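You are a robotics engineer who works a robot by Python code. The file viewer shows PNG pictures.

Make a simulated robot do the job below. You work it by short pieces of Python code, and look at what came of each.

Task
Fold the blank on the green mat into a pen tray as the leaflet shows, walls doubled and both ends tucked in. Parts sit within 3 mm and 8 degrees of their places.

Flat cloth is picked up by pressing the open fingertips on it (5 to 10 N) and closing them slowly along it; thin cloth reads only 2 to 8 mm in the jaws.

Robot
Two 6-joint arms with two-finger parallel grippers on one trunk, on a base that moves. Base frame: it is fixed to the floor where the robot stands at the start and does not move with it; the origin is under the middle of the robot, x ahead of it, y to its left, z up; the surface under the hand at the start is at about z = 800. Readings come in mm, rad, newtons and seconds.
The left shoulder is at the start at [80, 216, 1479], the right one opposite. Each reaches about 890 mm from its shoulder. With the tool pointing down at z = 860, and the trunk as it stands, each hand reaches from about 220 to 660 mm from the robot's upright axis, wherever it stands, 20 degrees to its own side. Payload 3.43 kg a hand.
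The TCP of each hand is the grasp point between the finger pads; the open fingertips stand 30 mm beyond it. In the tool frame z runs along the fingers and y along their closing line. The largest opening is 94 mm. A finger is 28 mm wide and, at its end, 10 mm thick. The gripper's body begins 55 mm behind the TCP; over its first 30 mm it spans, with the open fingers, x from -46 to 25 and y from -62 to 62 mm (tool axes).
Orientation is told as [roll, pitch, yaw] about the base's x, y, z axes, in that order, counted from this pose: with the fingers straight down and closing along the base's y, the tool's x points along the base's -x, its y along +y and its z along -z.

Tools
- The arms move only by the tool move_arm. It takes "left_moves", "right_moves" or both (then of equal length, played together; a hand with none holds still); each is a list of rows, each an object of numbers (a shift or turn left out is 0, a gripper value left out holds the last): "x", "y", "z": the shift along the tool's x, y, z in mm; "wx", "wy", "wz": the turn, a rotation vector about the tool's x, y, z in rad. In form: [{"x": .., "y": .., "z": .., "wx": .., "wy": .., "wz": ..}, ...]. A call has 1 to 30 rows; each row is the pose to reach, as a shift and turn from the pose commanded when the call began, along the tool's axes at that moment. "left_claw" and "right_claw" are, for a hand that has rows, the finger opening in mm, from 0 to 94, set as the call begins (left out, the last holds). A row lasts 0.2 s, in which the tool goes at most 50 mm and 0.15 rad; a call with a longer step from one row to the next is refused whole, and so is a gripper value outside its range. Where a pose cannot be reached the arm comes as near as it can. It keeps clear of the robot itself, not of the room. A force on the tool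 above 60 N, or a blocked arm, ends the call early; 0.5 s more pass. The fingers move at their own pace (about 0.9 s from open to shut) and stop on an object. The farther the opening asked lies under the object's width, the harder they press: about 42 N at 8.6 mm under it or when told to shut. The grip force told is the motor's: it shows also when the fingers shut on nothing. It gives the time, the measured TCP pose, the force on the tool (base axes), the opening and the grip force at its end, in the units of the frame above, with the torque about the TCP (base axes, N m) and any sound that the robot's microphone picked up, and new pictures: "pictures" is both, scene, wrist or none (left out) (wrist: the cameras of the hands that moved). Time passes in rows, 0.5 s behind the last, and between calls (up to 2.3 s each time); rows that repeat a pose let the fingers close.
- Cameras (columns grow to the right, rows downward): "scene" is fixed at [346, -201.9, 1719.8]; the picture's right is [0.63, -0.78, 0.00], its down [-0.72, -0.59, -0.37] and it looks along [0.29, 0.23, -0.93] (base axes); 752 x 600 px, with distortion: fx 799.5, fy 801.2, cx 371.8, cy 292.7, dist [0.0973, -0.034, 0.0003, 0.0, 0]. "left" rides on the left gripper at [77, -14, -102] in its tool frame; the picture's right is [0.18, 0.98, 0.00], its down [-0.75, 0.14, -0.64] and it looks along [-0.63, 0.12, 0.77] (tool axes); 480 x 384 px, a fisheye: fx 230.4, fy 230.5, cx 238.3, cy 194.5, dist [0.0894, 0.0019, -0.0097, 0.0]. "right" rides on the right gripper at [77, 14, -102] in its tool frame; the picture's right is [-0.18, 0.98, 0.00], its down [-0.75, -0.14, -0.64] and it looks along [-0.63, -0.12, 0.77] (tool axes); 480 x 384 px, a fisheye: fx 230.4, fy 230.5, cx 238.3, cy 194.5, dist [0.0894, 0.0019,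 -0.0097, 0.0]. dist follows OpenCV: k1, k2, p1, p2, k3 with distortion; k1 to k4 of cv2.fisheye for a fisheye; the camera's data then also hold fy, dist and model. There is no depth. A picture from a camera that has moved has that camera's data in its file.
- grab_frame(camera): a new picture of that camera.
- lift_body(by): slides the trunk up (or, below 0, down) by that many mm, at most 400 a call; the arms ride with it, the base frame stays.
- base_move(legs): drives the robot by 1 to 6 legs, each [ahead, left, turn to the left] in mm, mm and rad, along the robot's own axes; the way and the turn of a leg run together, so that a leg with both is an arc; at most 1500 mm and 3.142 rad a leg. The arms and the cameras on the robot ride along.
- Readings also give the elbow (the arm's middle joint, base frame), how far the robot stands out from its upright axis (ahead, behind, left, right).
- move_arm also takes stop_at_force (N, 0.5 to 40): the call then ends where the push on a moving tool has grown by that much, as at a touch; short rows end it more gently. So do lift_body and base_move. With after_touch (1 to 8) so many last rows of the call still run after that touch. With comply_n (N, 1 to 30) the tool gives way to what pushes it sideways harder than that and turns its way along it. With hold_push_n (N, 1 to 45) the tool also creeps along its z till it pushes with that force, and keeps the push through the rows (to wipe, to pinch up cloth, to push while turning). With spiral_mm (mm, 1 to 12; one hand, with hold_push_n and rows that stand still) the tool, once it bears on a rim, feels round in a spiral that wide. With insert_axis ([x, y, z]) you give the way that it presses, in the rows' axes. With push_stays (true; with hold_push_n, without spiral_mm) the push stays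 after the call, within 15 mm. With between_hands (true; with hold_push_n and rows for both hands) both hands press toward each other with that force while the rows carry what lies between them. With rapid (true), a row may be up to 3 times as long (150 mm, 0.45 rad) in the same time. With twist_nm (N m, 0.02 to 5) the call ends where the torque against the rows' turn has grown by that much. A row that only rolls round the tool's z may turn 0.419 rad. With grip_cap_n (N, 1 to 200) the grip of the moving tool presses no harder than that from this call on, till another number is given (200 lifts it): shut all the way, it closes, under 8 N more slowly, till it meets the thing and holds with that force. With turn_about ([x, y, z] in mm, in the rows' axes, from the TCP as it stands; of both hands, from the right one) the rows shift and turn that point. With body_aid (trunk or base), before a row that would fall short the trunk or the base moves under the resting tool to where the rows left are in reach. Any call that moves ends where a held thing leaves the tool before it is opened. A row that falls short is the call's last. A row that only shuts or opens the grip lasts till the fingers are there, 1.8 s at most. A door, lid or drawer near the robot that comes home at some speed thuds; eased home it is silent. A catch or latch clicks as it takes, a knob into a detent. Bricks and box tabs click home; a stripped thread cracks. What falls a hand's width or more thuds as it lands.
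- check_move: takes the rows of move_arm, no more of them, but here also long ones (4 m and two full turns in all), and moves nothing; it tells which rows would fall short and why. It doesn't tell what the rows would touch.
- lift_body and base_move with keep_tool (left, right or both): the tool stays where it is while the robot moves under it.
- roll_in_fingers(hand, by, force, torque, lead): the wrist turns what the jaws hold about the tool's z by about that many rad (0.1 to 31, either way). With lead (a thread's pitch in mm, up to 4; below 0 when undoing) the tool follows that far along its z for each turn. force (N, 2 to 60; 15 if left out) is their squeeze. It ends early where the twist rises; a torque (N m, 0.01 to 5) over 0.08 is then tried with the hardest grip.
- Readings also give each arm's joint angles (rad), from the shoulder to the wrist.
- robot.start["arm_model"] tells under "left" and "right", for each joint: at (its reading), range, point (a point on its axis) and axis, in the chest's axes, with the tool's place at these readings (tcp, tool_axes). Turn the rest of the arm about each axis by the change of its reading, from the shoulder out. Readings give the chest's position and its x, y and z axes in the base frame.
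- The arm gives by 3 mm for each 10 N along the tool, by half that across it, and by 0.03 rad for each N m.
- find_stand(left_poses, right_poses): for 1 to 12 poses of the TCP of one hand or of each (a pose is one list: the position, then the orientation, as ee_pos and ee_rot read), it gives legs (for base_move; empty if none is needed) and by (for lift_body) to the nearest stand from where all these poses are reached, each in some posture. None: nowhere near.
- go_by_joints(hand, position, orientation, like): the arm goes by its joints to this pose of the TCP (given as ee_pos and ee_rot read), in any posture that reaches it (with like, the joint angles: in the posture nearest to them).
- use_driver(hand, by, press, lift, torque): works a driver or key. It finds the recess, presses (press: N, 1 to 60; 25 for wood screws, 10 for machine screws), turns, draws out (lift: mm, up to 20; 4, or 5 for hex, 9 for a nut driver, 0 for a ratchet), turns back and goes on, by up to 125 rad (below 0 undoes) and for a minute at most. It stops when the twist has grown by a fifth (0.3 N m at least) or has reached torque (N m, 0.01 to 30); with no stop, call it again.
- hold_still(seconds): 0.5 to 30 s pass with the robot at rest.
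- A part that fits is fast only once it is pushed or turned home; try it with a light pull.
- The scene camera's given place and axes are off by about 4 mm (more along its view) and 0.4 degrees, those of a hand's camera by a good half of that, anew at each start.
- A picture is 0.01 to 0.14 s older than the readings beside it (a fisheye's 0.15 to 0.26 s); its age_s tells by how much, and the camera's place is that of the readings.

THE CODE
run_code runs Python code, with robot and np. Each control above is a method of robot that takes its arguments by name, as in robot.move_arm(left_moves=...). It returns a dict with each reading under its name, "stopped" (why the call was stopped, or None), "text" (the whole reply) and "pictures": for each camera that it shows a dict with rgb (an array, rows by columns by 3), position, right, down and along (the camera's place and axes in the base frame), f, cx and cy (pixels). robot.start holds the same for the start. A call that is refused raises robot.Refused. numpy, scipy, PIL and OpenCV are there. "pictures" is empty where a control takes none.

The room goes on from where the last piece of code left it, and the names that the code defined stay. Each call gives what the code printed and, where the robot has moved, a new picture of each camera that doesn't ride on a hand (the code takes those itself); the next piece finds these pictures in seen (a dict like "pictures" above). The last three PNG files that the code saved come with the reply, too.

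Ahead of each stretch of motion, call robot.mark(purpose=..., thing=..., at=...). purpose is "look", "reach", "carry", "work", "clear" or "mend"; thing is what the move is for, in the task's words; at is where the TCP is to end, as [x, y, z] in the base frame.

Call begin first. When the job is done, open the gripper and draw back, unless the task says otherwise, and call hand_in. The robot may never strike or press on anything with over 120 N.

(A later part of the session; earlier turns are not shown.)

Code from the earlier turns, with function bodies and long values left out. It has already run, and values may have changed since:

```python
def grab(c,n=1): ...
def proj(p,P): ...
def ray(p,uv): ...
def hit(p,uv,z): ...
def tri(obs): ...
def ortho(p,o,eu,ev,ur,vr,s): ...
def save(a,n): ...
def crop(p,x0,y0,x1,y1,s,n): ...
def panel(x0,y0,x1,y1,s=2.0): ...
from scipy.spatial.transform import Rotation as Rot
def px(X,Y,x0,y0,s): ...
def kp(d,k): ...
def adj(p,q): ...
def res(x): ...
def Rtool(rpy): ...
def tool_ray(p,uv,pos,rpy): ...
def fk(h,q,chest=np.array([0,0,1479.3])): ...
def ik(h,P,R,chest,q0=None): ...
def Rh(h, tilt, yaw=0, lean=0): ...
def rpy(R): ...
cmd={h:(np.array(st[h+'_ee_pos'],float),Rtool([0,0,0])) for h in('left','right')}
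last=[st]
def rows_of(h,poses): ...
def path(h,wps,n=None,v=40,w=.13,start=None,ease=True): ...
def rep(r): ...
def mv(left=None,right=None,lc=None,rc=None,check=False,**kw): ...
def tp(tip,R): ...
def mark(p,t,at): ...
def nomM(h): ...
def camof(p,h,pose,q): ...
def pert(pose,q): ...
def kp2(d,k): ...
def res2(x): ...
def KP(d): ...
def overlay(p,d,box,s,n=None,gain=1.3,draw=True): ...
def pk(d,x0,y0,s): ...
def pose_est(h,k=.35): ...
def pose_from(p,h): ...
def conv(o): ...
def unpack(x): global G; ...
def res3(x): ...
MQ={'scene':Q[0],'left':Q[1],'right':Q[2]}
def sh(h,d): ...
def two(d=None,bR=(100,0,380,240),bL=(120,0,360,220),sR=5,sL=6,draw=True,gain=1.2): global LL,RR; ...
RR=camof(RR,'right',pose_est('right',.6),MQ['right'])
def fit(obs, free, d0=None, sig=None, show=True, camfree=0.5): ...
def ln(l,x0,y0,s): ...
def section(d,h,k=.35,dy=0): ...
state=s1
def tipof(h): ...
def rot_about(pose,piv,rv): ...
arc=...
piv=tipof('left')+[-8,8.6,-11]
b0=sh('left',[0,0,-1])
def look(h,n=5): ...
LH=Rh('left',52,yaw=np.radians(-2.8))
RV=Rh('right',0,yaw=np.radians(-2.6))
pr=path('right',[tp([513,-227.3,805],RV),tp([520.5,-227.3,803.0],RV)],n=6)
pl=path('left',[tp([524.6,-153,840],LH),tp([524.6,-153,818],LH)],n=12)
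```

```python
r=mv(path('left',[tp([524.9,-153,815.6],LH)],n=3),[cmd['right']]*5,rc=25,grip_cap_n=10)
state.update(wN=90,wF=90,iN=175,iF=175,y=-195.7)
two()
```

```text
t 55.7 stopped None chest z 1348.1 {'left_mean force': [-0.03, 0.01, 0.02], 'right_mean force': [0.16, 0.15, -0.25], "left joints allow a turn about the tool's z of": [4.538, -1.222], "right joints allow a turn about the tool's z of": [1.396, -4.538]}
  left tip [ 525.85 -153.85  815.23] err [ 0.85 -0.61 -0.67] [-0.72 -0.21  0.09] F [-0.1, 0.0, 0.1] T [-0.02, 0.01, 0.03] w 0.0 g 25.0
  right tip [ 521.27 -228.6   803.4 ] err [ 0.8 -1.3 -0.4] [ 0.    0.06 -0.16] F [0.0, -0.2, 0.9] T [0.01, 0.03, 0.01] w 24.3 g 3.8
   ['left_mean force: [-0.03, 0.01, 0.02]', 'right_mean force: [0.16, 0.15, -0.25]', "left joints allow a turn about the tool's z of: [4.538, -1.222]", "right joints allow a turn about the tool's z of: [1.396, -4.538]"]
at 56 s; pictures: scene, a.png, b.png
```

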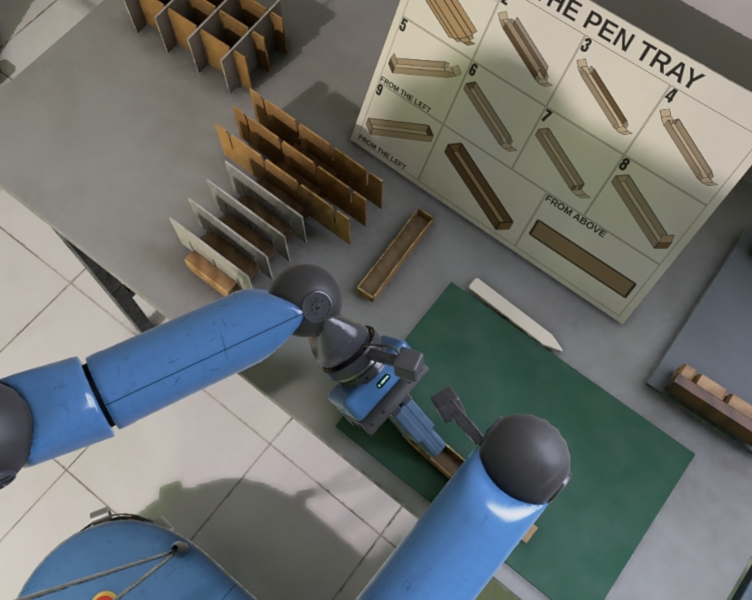

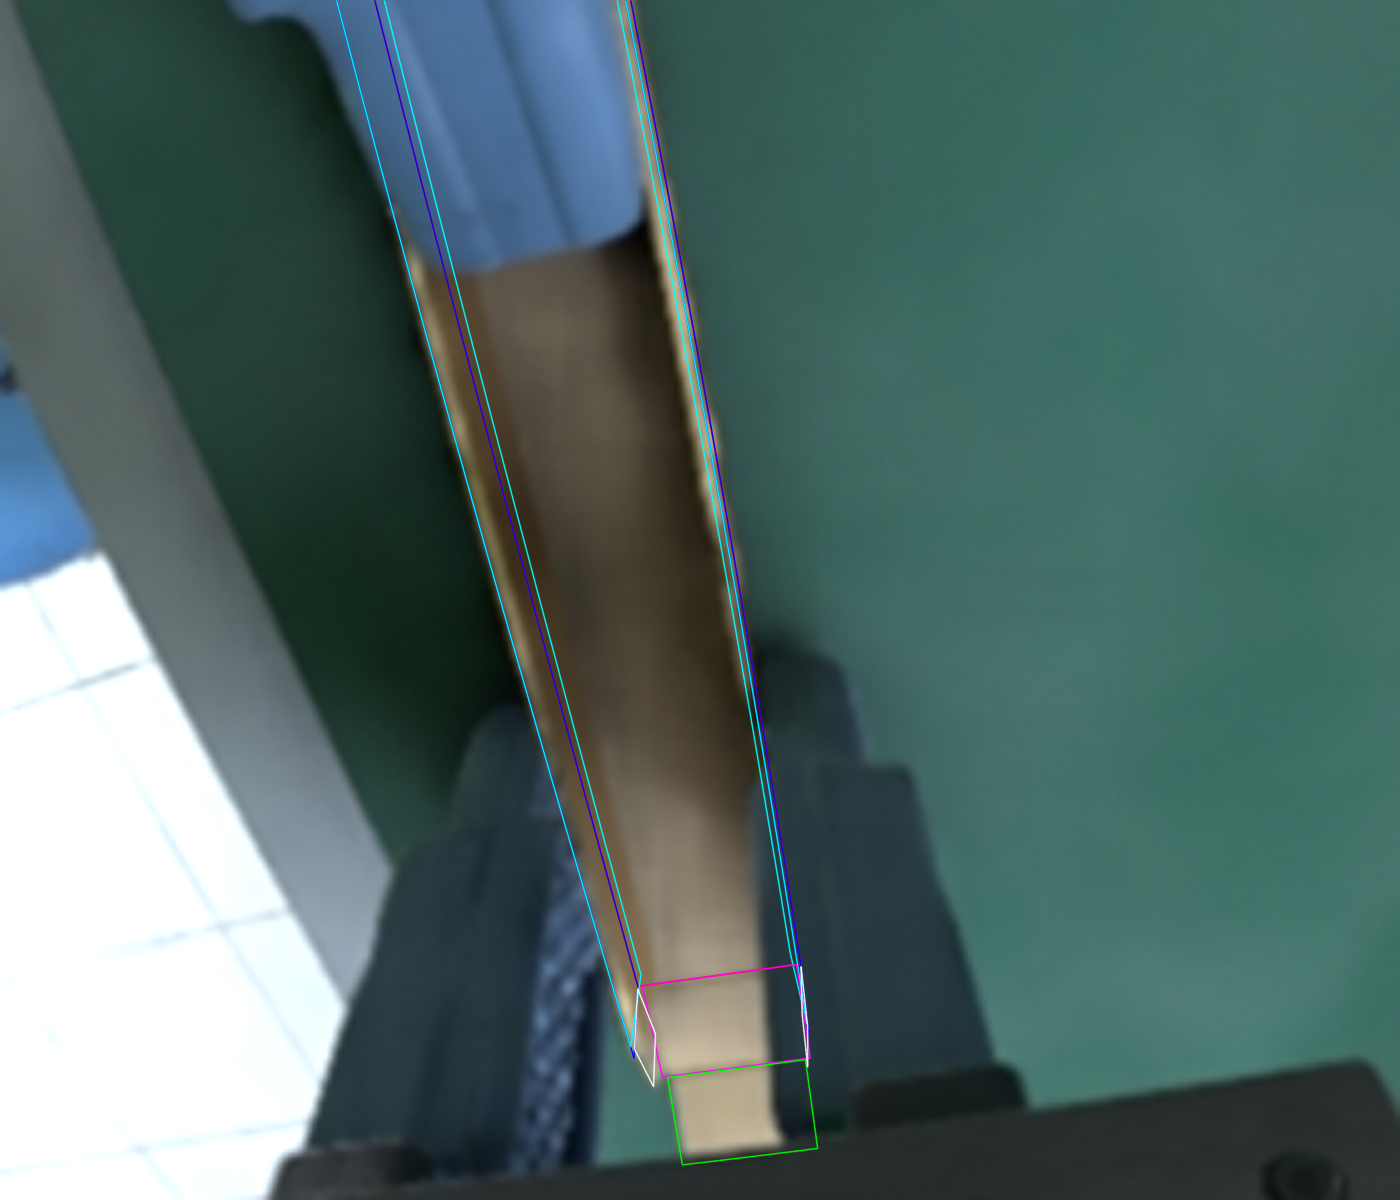

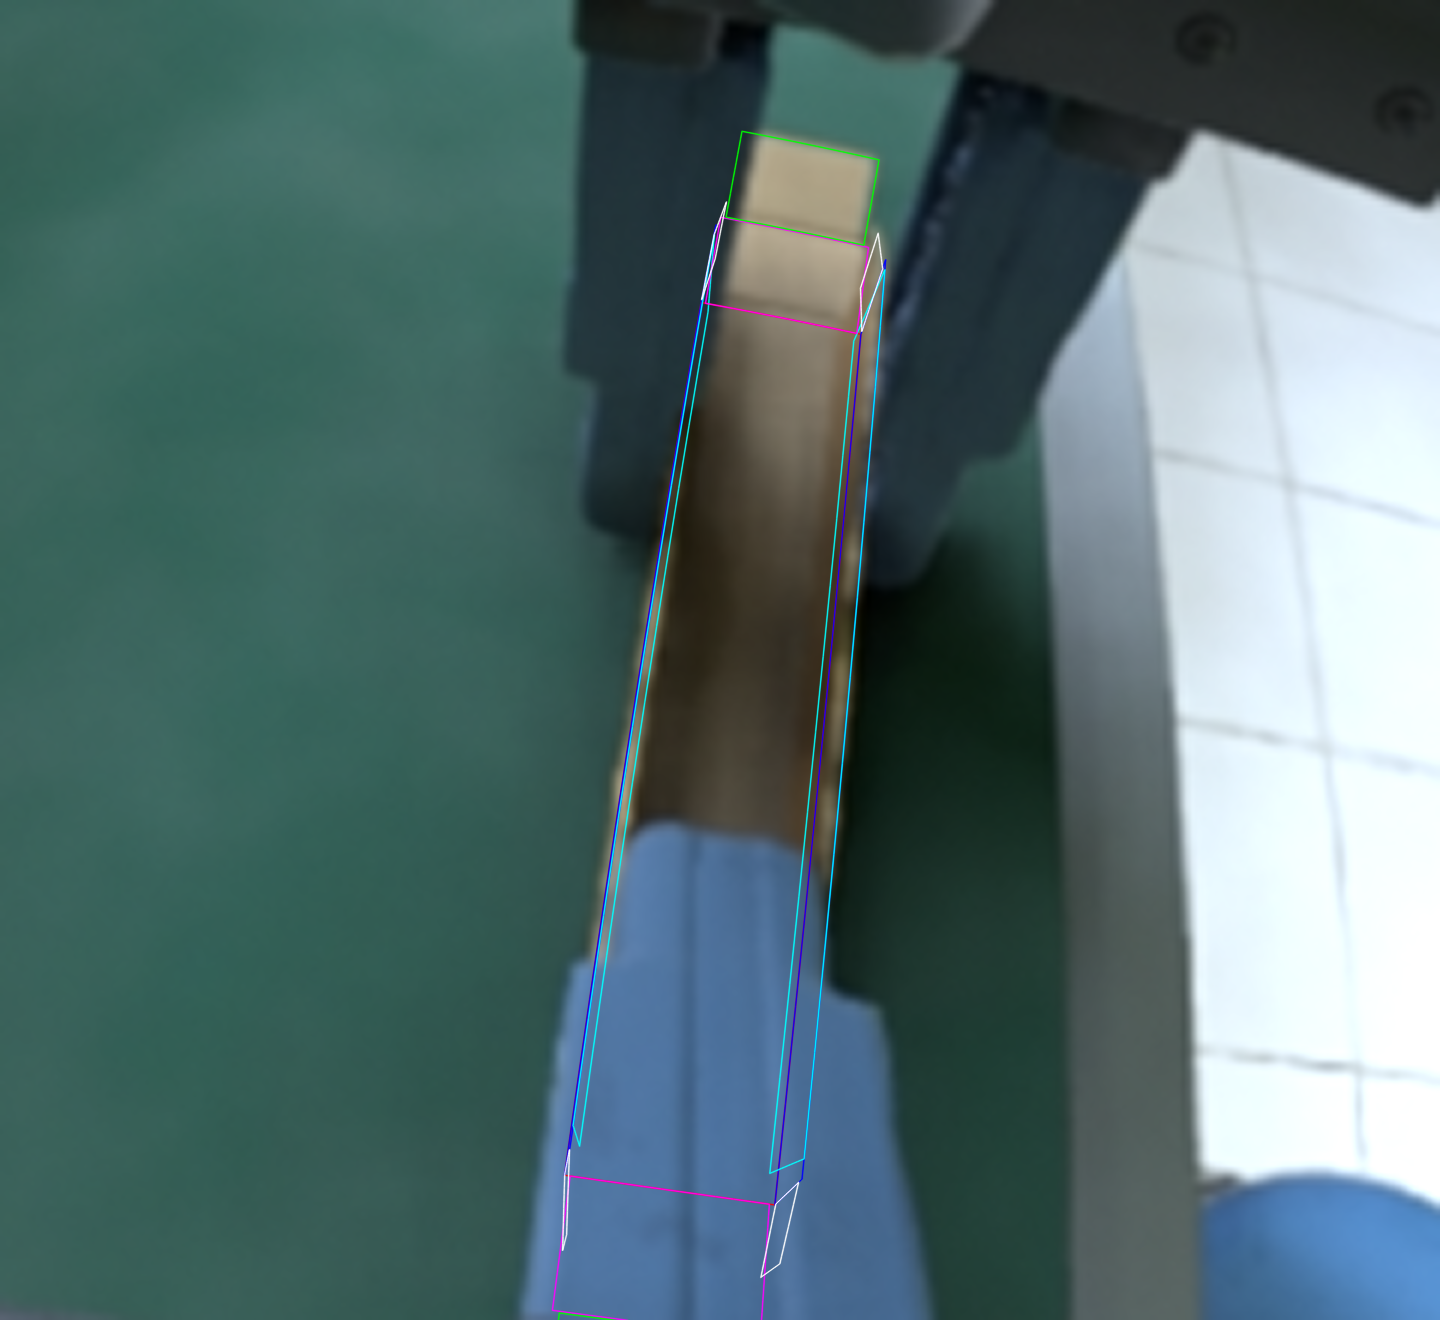

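```python
r=mv([cmd['left']]*4,None,lc=4.5,grip_cap_n=200)
print(r['text'])
state.update(iN=180,iF=180)
two(draw=False,bR=(150,0,300,240),sR=6,bL=(180,0,300,200),sL=7,gain=1.5)
```

```text
t 57.1 stopped None chest z 1348.1 {'left_mean force': [-0.58, -0.15, 0.29], 'right_mean force': [0.55, -0.12, -0.33], "left joints allow a turn about the tool's z of": [4.538, -1.222]}
  left tip [ 525.95 -153.95  814.93] err [ 0.95 -0.71 -0.97] [-0.72 -0.21  0.09] F [-0.1, 0.3, 1.3] T [0.0, 0.0, -0.02] w 2.2 g 0.0
  right tip [ 521.37 -228.6   803.3 ] err [ 0.9 -1.3 -0.5] [ 0.    0.06 -0.16] F [1.0, 0.3, -0.5] T [-0.01, 0.0, -0.02] w 24.6 g 3.6
   ['left_mean force: [-0.58, -0.15, 0.29]', 'right_mean force: [0.55, -0.12, -0.33]', "left joints allow a turn about the tool's z of: [4.538, -1.222]"]
t: 57.1
left_ee_pos: [527.0, -130.1, 833.1]
left_ee_rot: [-0.007, 0.92, 1.518]
left_wrist_force: [-0.1, 0.3, 1.3]
left_mean force: [-0.58, -0.15, 0.29]
left_wrist_torque: [0.0, 0.0, -0.02]
left_grip_width: 2.2
left_grasp_force: 0.0
left_joint angles: [-0.382, 0.408, 0.0, 1.047, 0.918, -1.232, 1.682]
left_elbow: [244.5, 147.1, 1030.8]
right_ee_pos: [521.4, -228.6, 833.3]
right_ee_rot: [-0.001, 0.0, -1.619]
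right_wrist_force: [1.0, 0.3, -0.5]
right_mean force: [0.55, -0.12, -0.33]
right_wrist_torque: [-0.01, 0.0, -0.02]
right_grip_width: 24.6
right_grasp_force: 3.6
right_joint angles: [0.03, 0.244, 0.0, 1.545, 0.002, -1.789, 1.592]
right_elbow: [204.3, -219.8, 1007.0]
left joints allow a turn about the tool's z of: [4.538, -1.222]
trunk travel left (down, up): [-681.0, 159.0]
robot x, y, heading: [-3.6, 0.9, 0.006]
stands out: [579.0, 332.0, 307.0, 305.0]
chest position: [0.2, -0.1, 1348.1]
chest axes: [[1.0, 0.0, -0.0002], [0.0, 1.0, 0.0], [0.0002, 0.0, 1.0]]
at 57 s; pictures: scene, a.png, b.png
```

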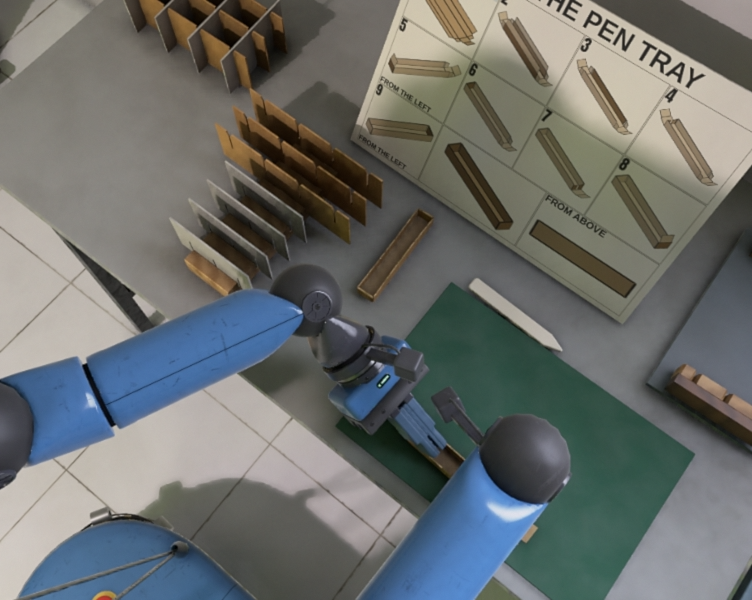

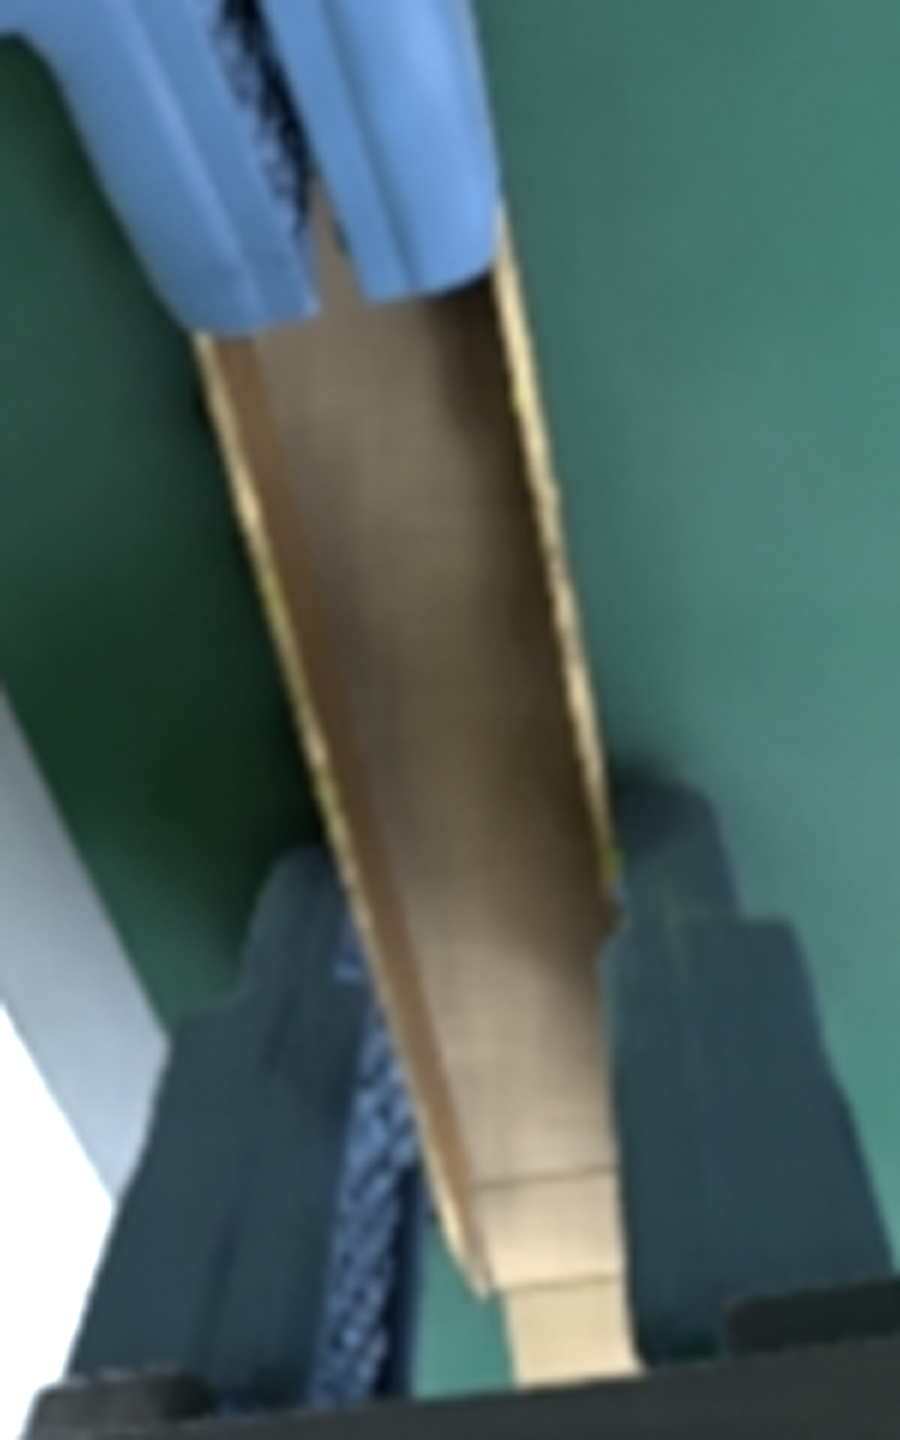

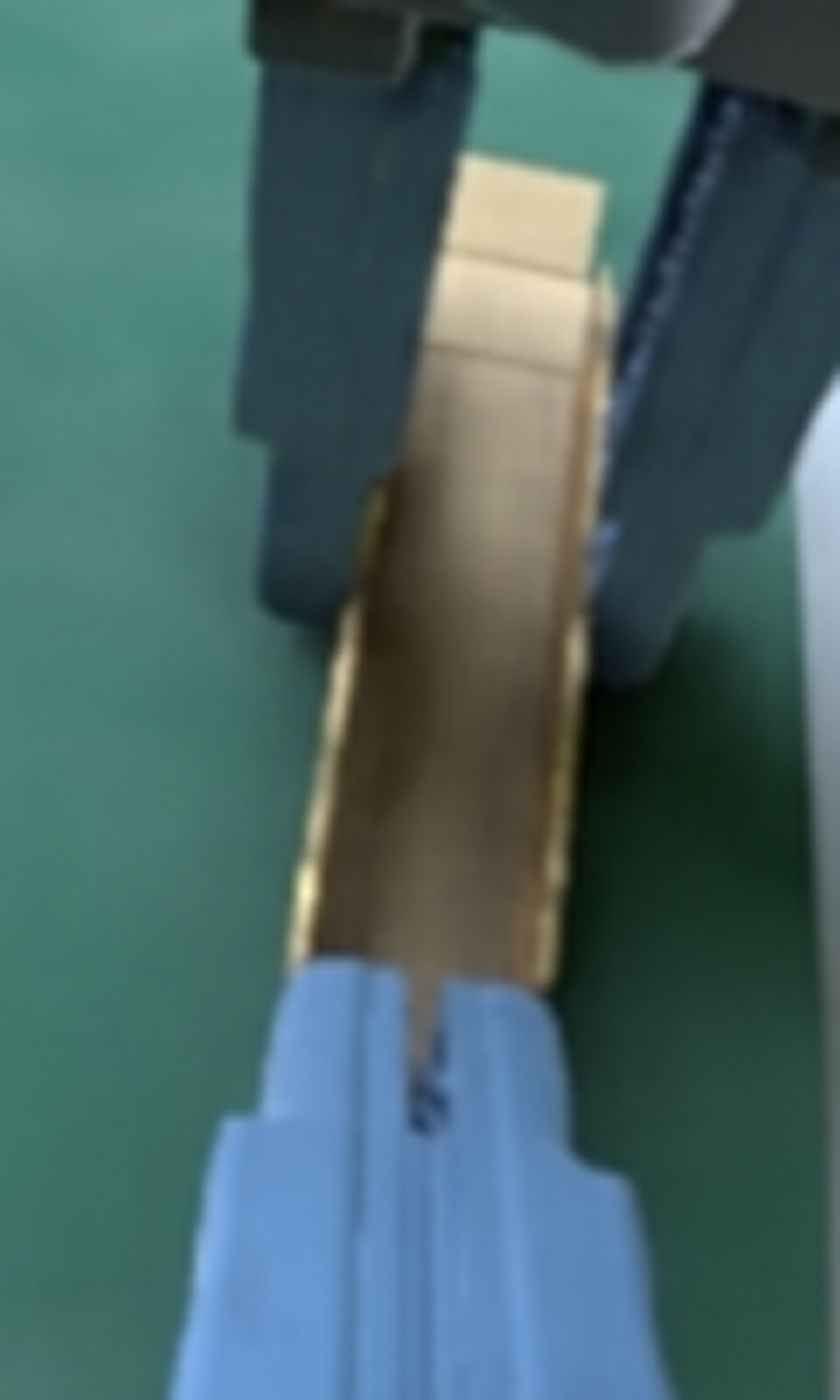

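```python
r=mv([cmd['left']]*8,[cmd['right']]*8,lc=9,rc=19,grip_cap_n=200)
mark('reach','left corner flaps',tp([526,-125,838],LH)[0])
r=mv([cmd['left']]*3+path('left',[tp([525,-150,832],LH),tp([526.3,-122,838],LH)],n=6),[cmd['right']],lc=0,rc=24.5)
two(draw=True,bR=(150,0,300,240),sR=6,bL=(180,0,300,200),sL=7,gain=1.5)
```

```text
t 63.7 stopped None chest z 1348.1 {'left_mean force': [-0.45, -0.15, -0.34], 'right_mean force': [0.56, 0.03, 0.27], "left joints allow a turn about the tool's z of": [4.538, -1.222], "right joints allow a turn about the tool's z of": [1.396, -4.538]}
  left tip [ 526.22 -153.87  814.63] err [ 1.25 -0.71 -1.17] [-0.49 -0.15  0.06] F [-0.3, 0.2, -0.1] T [-0.01, 0.0, -0.04] w 3.1 g 0.1
  right tip [ 521.61 -228.57  802.9 ] err [ 1.2 -1.3 -0.9] [ 0.07  0.17 -0.33] F [1.2, 1.3, 0.6] T [0.01, 0.02, -0.03] w 23.9 g 22.4
   ['left_mean force: [-0.45, -0.15, -0.34]', 'right_mean force: [0.56, 0.03, 0.27]', "left joints allow a turn about the tool's z of: [4.538, -1.222]", "right joints allow a turn about the tool's z of: [1.396, -4.538]"]
t 70.8 stopped None chest z 1348.1 {"left joints allow a turn about the tool's z of": [4.712, -1.222], "right joints allow a turn about the tool's z of": [1.396, -4.538]}
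  left tip [ 527.42 -122.77  838.43] err [ 1.05 -0.61  0.23] [-0.49 -0.15  0.06] F [-0.1, 0.1, 0.1] T [0.0, -0.01, 0.0] w 0.0 g 32.4
  right tip [ 521.88 -227.58  802.1 ] err [ 1.4 -0.4 -1.7] [0.23 0.05 0.12] F [-0.6, -0.1, 0.0] T [-0.03, 0.0, 0.0] w 24.8 g 0.4
   ["left joints allow a turn about the tool's z of: [4.712, -1.222]", "right joints allow a turn about the tool's z of: [1.396, -4.538]"]
at 71 s; pictures: scene, a.png, b.png
```

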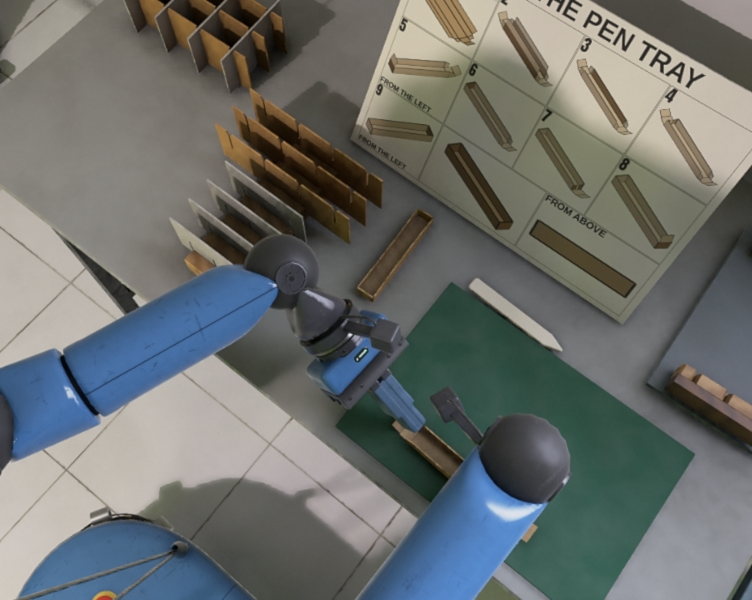

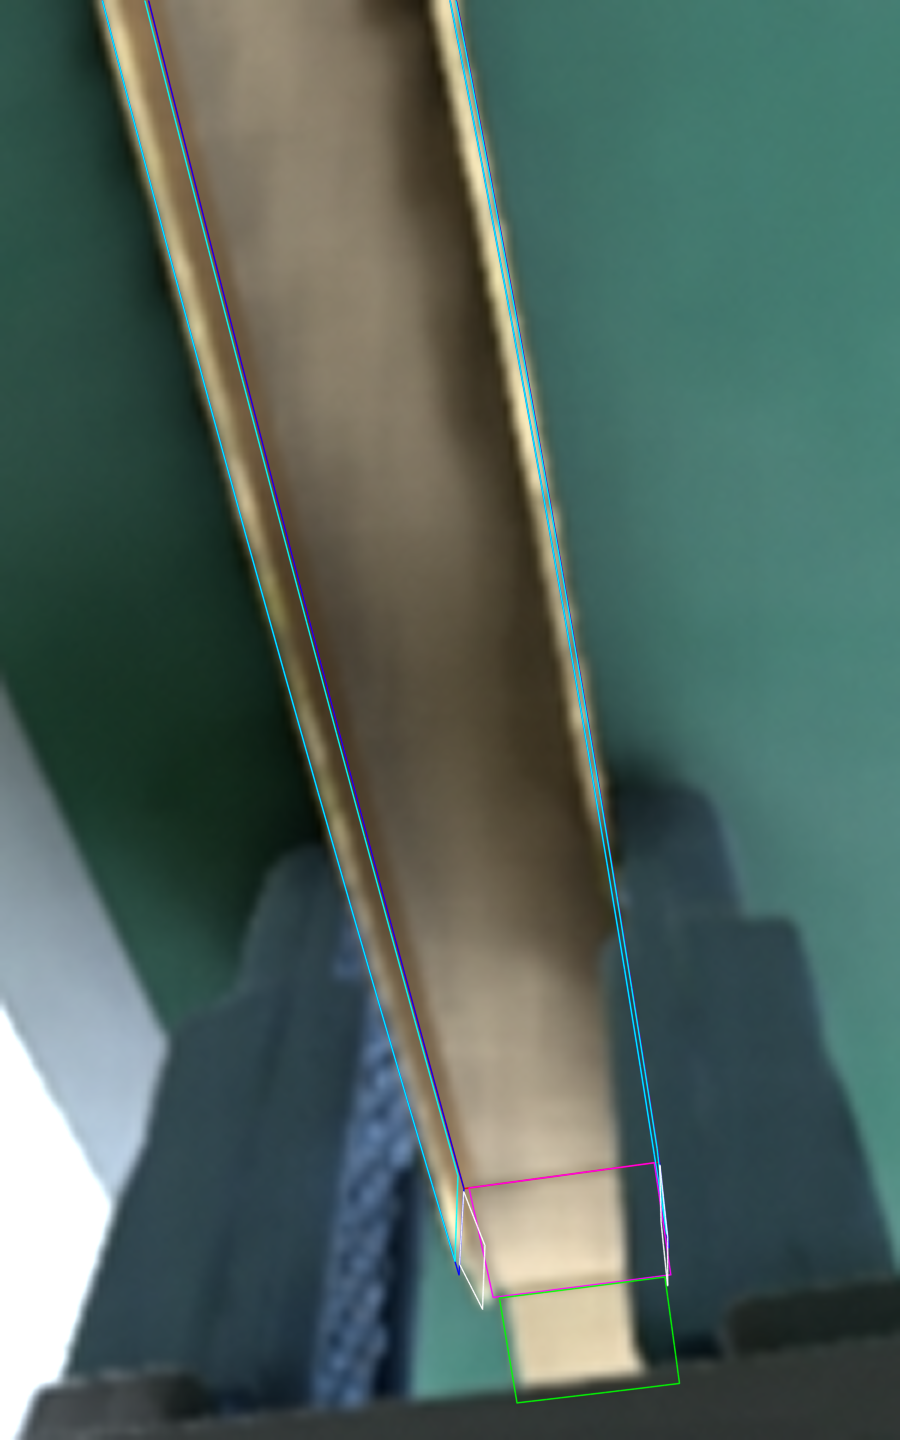

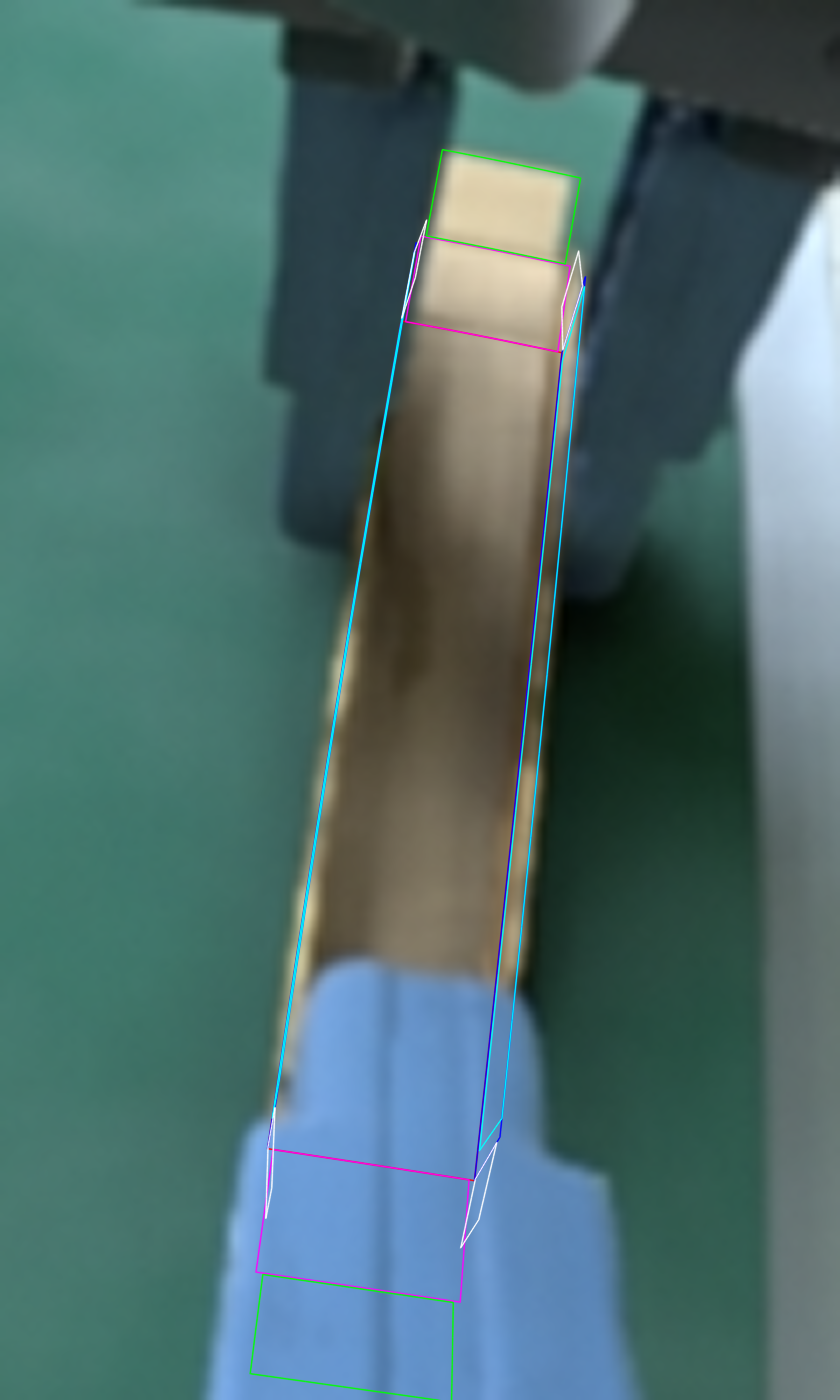

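```python
mark('clear','long walls',cmd['right'][0])
r=mv(None,[sh('right',[0,0,.5])]*3,rc=35)
two(draw=True,bR=(150,0,300,240),sR=6,bL=(180,0,300,200),sL=7,gain=1.5)
```

```text
t 72.0 stopped None chest z 1348.1 {'left_mean force': [-0.3, -0.28, 0.28], 'right_mean force': [0.03, -0.06, -0.2], "right joints allow a turn about the tool's z of": [1.396, -4.538]}
  left tip [ 527.62 -122.87  838.43] err [ 1.25 -0.71  0.23] [-0.49 -0.15  0.06] F [0.0, 1.0, 1.6] T [0.03, -0.01, 0.03] w 0.0 g 32.6
  right tip [ 522.12 -227.68  801.7 ] err [ 1.7 -0.5 -2.6] [0.24 0.16 0.12] F [-0.8, -0.1, 0.1] T [-0.01, 0.03, 0.0] w 34.8 g 0.2
   ['left_mean force: [-0.3, -0.28, 0.28]', 'right_mean force: [0.03, -0.06, -0.2]', "right joints allow a turn about the tool's z of: [1.396, -4.538]"]
at 72 s; pictures: scene, a.png, b.png
```

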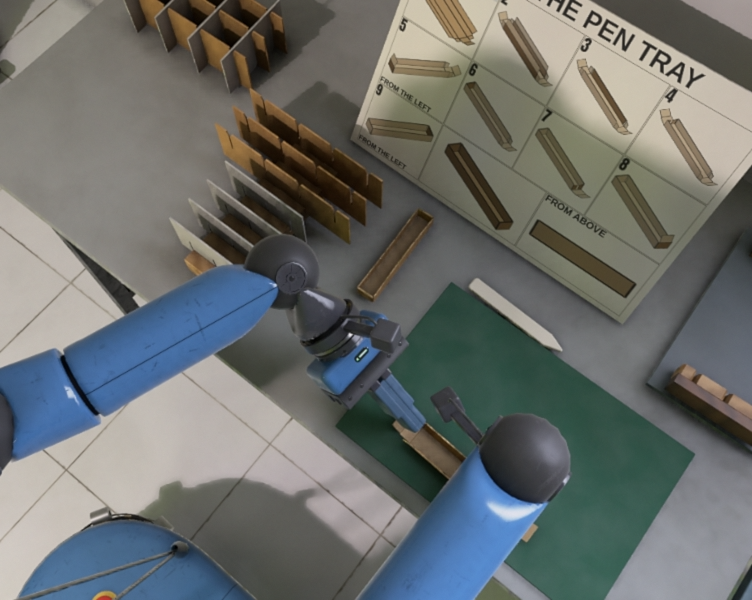

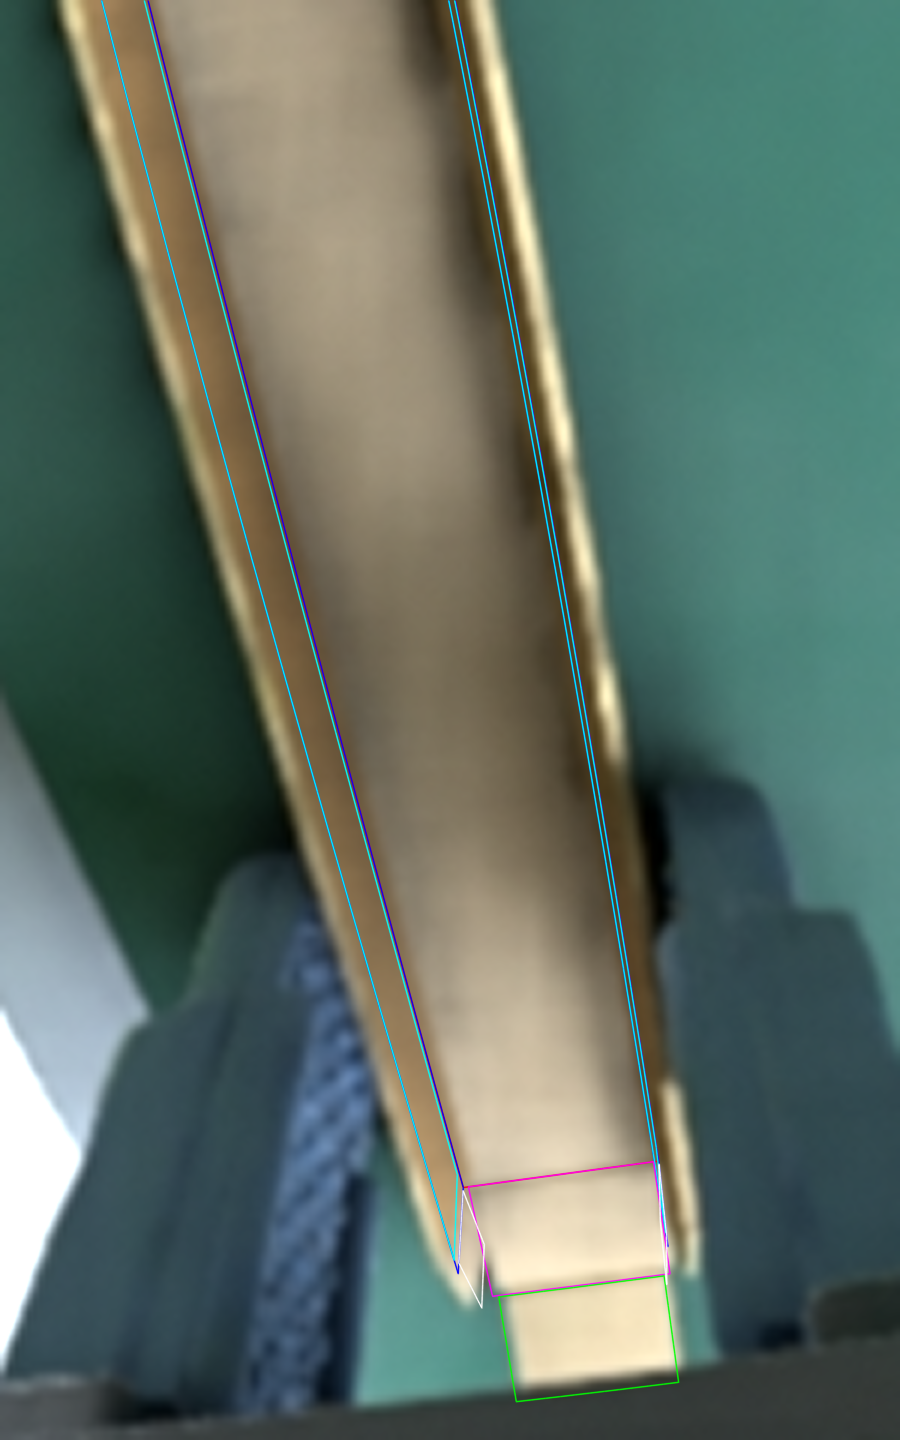

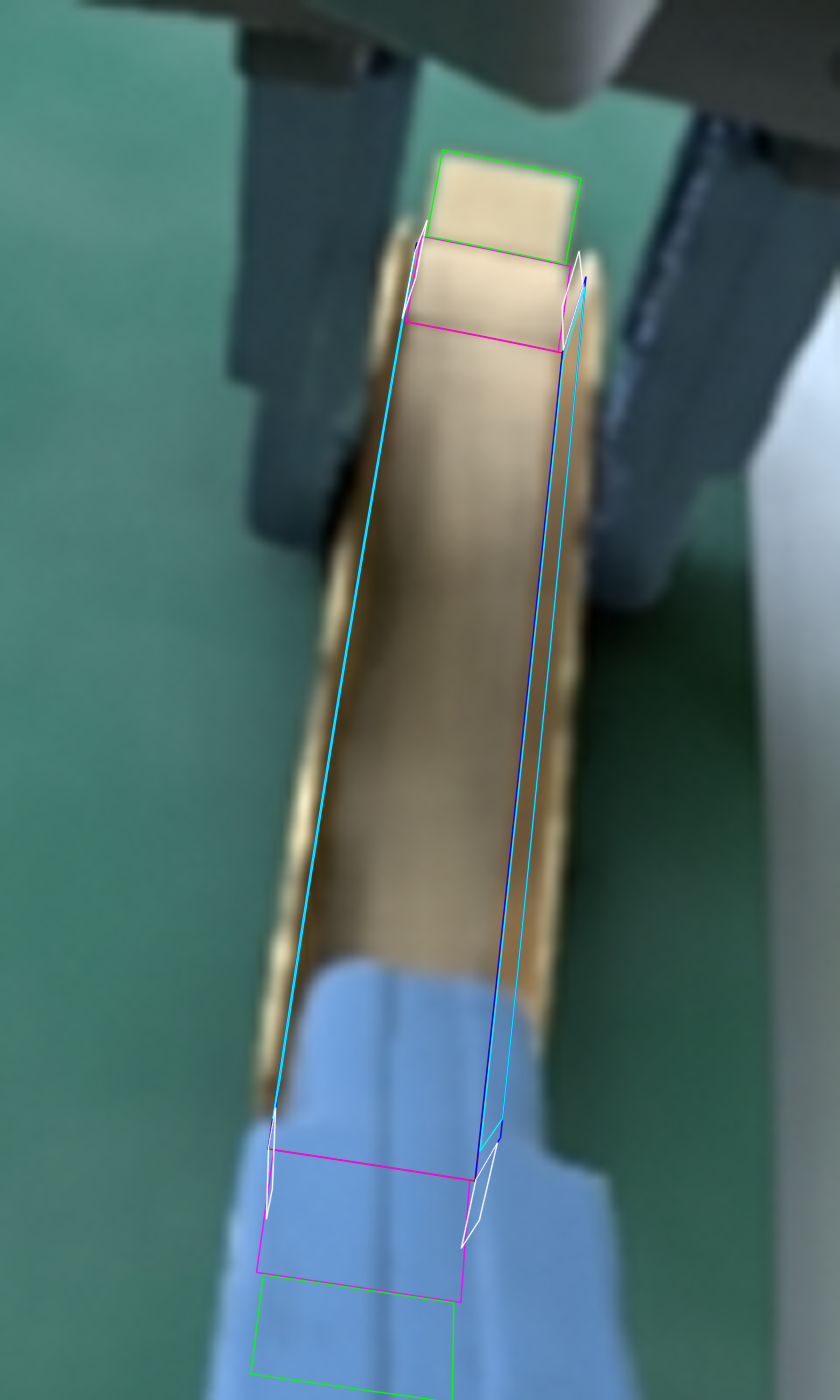

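```python
cmd['right']=sh('right',[1,-.3,-1.3]);cmd['left']=sh('left',[.8,-.3,0])
def rimw(p,rows=(10,30,50,70,90),z=818.0,x0=150,x1=300):
    # outer width of the tray's rim from brown/green borders
    out=[]
    for v in rows:
        a=p['f32'][v-1:v+2,x0:x1].mean(0);s=a[:,0]-a[:,1];m=np.where(s>3)[0];e=[]
        for i,dr in((m[0],-1),(m[-1],1)):
            seg=a[i-3*dr:i+5*dr:dr,0];k=np.argmax(seg);hf=(seg[k]+seg[-1])/2
            j=k+np.argmax(seg[k:]<hf);t=j-1+(seg[j-1]-hf)/(seg[j-1]-seg[j]);e.append(hit(p,np.array([x0+i-3*dr+dr*t,v]),z))
        out.append([e[0][0],e[1][0],abs(e[1][0]-e[0][0]),e[0][1]])
    return np.array(out)
print(rimw(RR,x0=140))
mark('work','long walls',sh('right',[0,0,10])[0])
r=mv(None,path('right',[sh('right',[0,0,10])],n=2))
r=mv(None,[cmd['right']]*5,rc=19.5)
Ra=look('right');print(rimw(Ra))
r=mv(None,[cmd['right']]*2+path('right',[sh('right',[0,0,8])],n=2),rc=33)
Rb=look('right');print(rimw(Rb,x0=140))
save(np.hstack([overlay(Ra,state,(150,0,300,240),5,None,1.5,False),overlay(Rb,state,(150,0,300,240),5,None,1.5,False)]),'a.png')
```

```text
[[ 509.72  539.64   29.93 -138.25]
 [ 509.26  539.23   29.97 -147.55]
 [ 508.89  538.88   29.99 -157.04]
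 [ 508.51  538.52   30.01 -166.81]
 [ 507.99  538.1    30.11 -176.96]]
t 72.8 stopped None chest z 1348.1 {"right joints allow a turn about the tool's z of": [1.396, -4.538]}
  left tip [ 527.52 -122.87  838.43] err [ 0.35 -0.41  0.23] [-0.49 -0.15  0.06] F [-0.2, 0.1, -0.9] T [0.01, 0.02, -0.02] w 0.0 g 33.0
  right tip [ 520.98 -227.78  814.6 ] err [-0.5 -0.3  1.6] [0.23 0.05 0.12] F [0.5, -0.8, -0.2] T [-0.03, 0.02, -0.02] w 34.8 g 0.1
   ["right joints allow a turn about the tool's z of: [1.396, -4.538]"]
t 74.4 stopped None chest z 1348.1 {'left_mean force': [-0.02, -0.08, -0.04], 'right_mean force': [-0.18, -0.03, 0.01], "right joints allow a turn about the tool's z of": [1.396, -4.538]}
  left tip [ 527.62 -122.87  838.43] err [ 0.45 -0.41  0.23] [-0.49 -0.15  0.06] F [-0.3, -0.7, 0.5] T [0.0, -0.02, 0.02] w 0.0 g 32.6
  right tip [ 521.02 -226.78  815.4 ] err [-0.4  0.7  2.4] [0.24 0.16 0.12] F [-0.2, -0.4, 0.7] T [-0.04, -0.03, -0.03] w 19.9 g 0.5
   ['left_mean force: [-0.02, -0.08, -0.04]', 'right_mean force: [-0.18, -0.03, 0.01]', "right joints allow a turn about the tool's z of: [1.396, -4.538]"]
[[ 516.01  537.32   21.31 -139.63]
 [ 515.58  536.89   21.3  -149.64]
 [ 515.15  536.47   21.32 -159.83]
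 [ 514.59  536.05   21.45 -170.3 ]
 [ 514.04  535.61   21.56 -181.27]]
t 76.1 stopped None chest z 1348.1 {"right joints allow a turn about the tool's z of": [1.396, -4.538]}
  left tip [ 527.52 -122.77  838.43] err [ 0.35 -0.31  0.23] [-0.49 -0.15  0.06] F [0.2, -0.5, -0.3] T [-0.03, 0.04, 0.03] w 0.0 g 32.7
  right tip [ 522.28 -226.28  822.4 ] err [0.8 1.2 1.4] [0.23 0.05 0.12] F [1.2, 0.7, -0.4] T [-0.02, 0.01, -0.01] w 33.2 g 0.1
   ["right joints allow a turn about the tool's z of: [1.396, -4.538]"]
[[ 511.49  539.24   27.74 -137.39]
 [ 511.02  538.85   27.83 -148.07]
 [ 510.62  538.43   27.81 -158.96]
 [ 510.12  537.93   27.81 -170.15]
 [ 509.66  537.43   27.77 -181.86]]
at 76 s; pictures: scene, a.png
```

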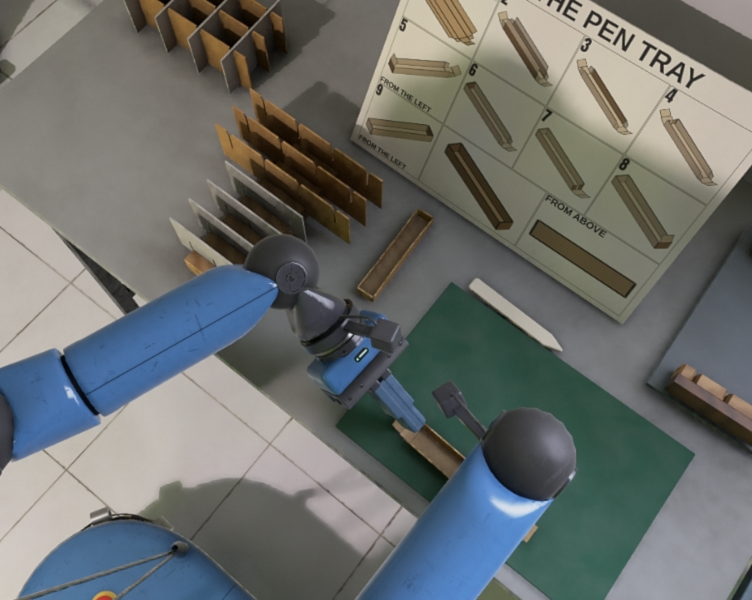

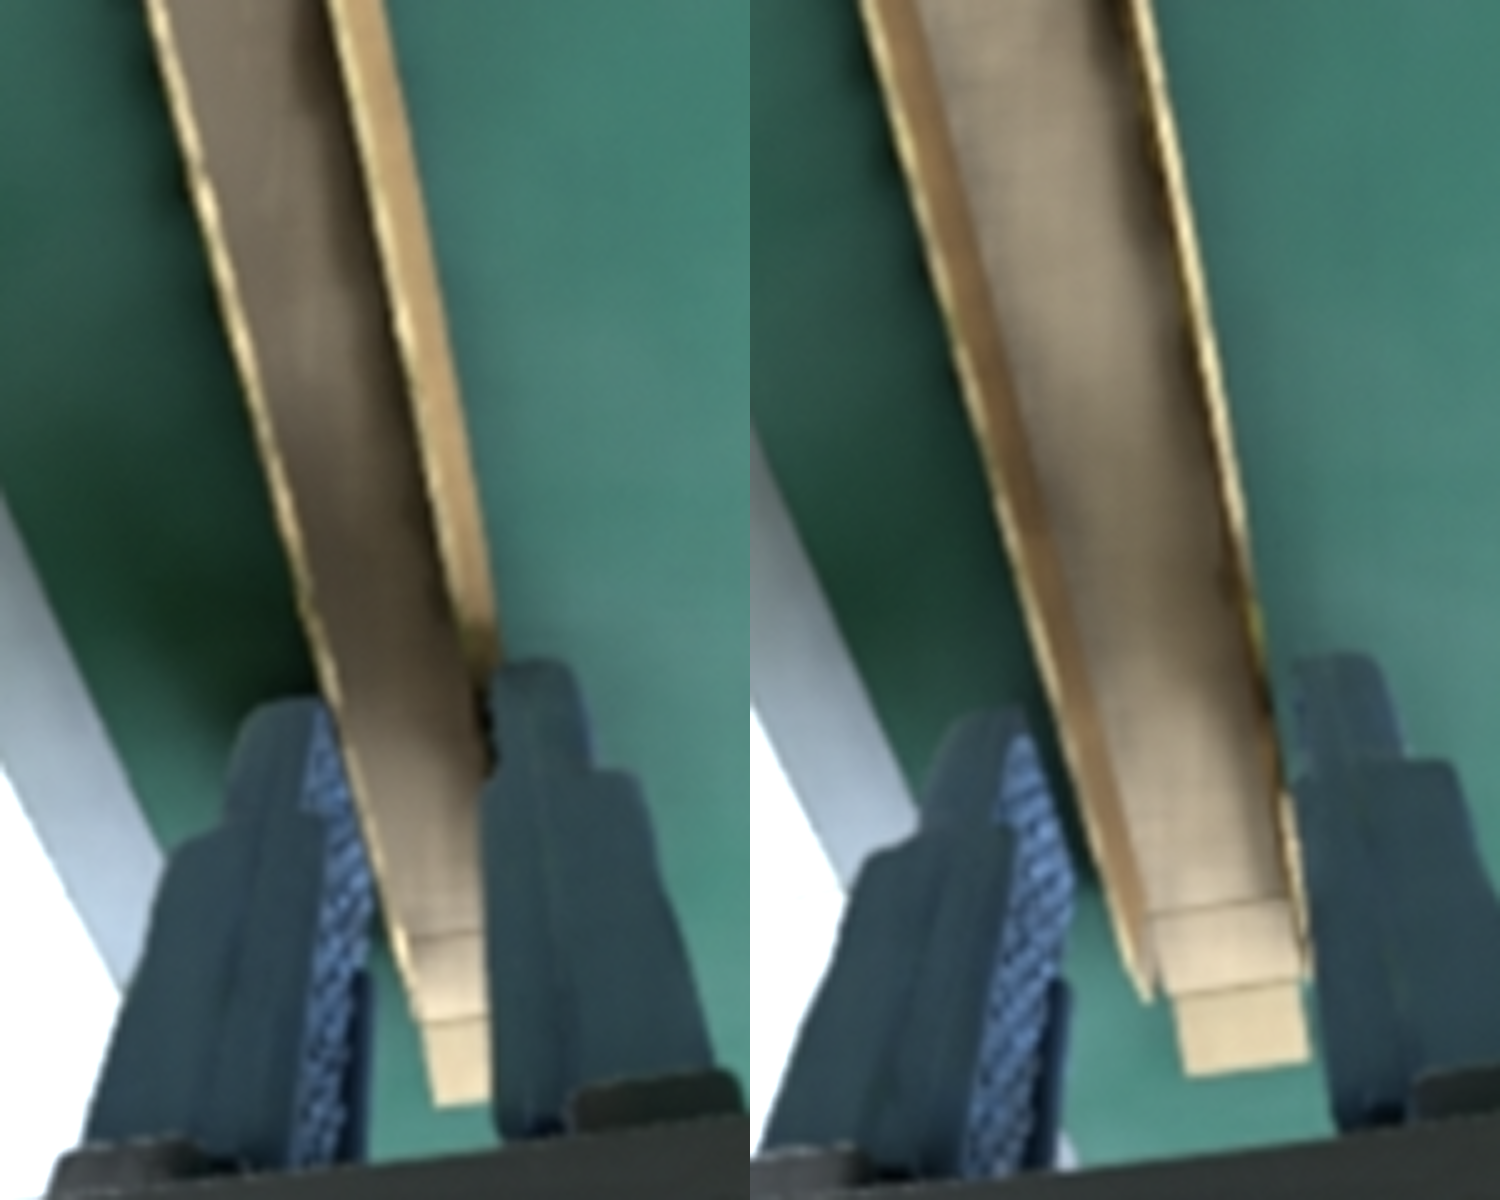

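```python
r=mv(None,path('right',[sh('right',[0,0,-8])],n=2))
r=mv(None,[cmd['right']]*5,rc=16.5)
r=mv(None,[cmd['right']]*2+path('right',[sh('right',[0,0,12])],n=2),rc=31)
Rb=look('right');print(rimw(Rb,x0=140))
LL=look('left')
save(np.hstack([overlay(Rb,state,(150,0,300,240),5,None,1.5,True),overlay(LL,state,(180,0,300,200),6,None,1.5,True)]),'a.png')
```

```text
t 78.8 stopped None chest z 1349.1 {"right joints allow a turn about the tool's z of": [1.396, -4.538]}
  left tip [ 526.95 -122.69  838.85] err [-0.25 -0.21  0.63] [-0.55 -0.22  0.09] F [-0.4, 0.2, -1.1] T [-0.05, 0.0, -0.02] w 0.0 g 32.7
  right tip [ 521.08 -225.78  818.1 ] err [-0.4  1.7  5.1] [0.23 0.05 0.12] F [-0.4, -1.2, 7.3] T [-0.16, 0.05, 0.04] w 33.2 g 0.5
   ["right joints allow a turn about the tool's z of: [1.396, -4.538]"]
t 80.4 stopped None chest z 1348.9 {'left_mean force': [-0.08, 0.01, 0.07], 'right_mean force': [-0.34, -0.47, 8.3], "right joints allow a turn about the tool's z of": [1.396, -4.538]}
  left tip [ 526.95 -120.99  838.85] err [-0.25  1.49  0.63] [-0.55 -0.22  0.09] F [-0.2, -0.2, 0.6] T [0.0, 0.03, 0.02] w 0.0 g 32.2
  right tip [ 521.93 -226.    819.4 ] err [0.4 1.6 6.4] [-0.   -0.06  0.12] F [-0.3, -0.3, 7.4] T [0.01, -0.03, 0.02] w 16.1 g 0.1
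   ['left_mean force: [-0.08, 0.01, 0.07]', 'right_mean force: [-0.34, -0.47, 8.3]', "right joints allow a turn about the tool's z of: [1.396, -4.538]"]
t 83.0 stopped None chest z 1349.5 {"right joints allow a turn about the tool's z of": [1.396, -4.538]}
  left tip [ 526.42 -122.05  837.21] err [-0.75  0.39 -0.97] [-0.43 -0.15  0.06] F [0.1, 0.2, 0.1] T [0.0, -0.01, -0.04] w 0.0 g 32.5
  right tip [ 521.04 -229.04  826.4 ] err [-0.4 -1.5  1.4] [0.12 0.11 0.12] F [0.3, 0.3, -0.3] T [0.0, 0.0, 0.04] w 31.1 g 0.0
   ["right joints allow a turn about the tool's z of: [1.396, -4.538]"]
[[ 509.68  542.29   32.6  -137.68]
 [ 509.2   541.95   32.75 -148.69]
 [ 508.68  541.41   32.74 -159.88]
 [ 508.35  541.03   32.69 -171.47]
 [ 507.7   540.53   32.83 -183.5 ]]
at 83 s; pictures: scene, a.png
```

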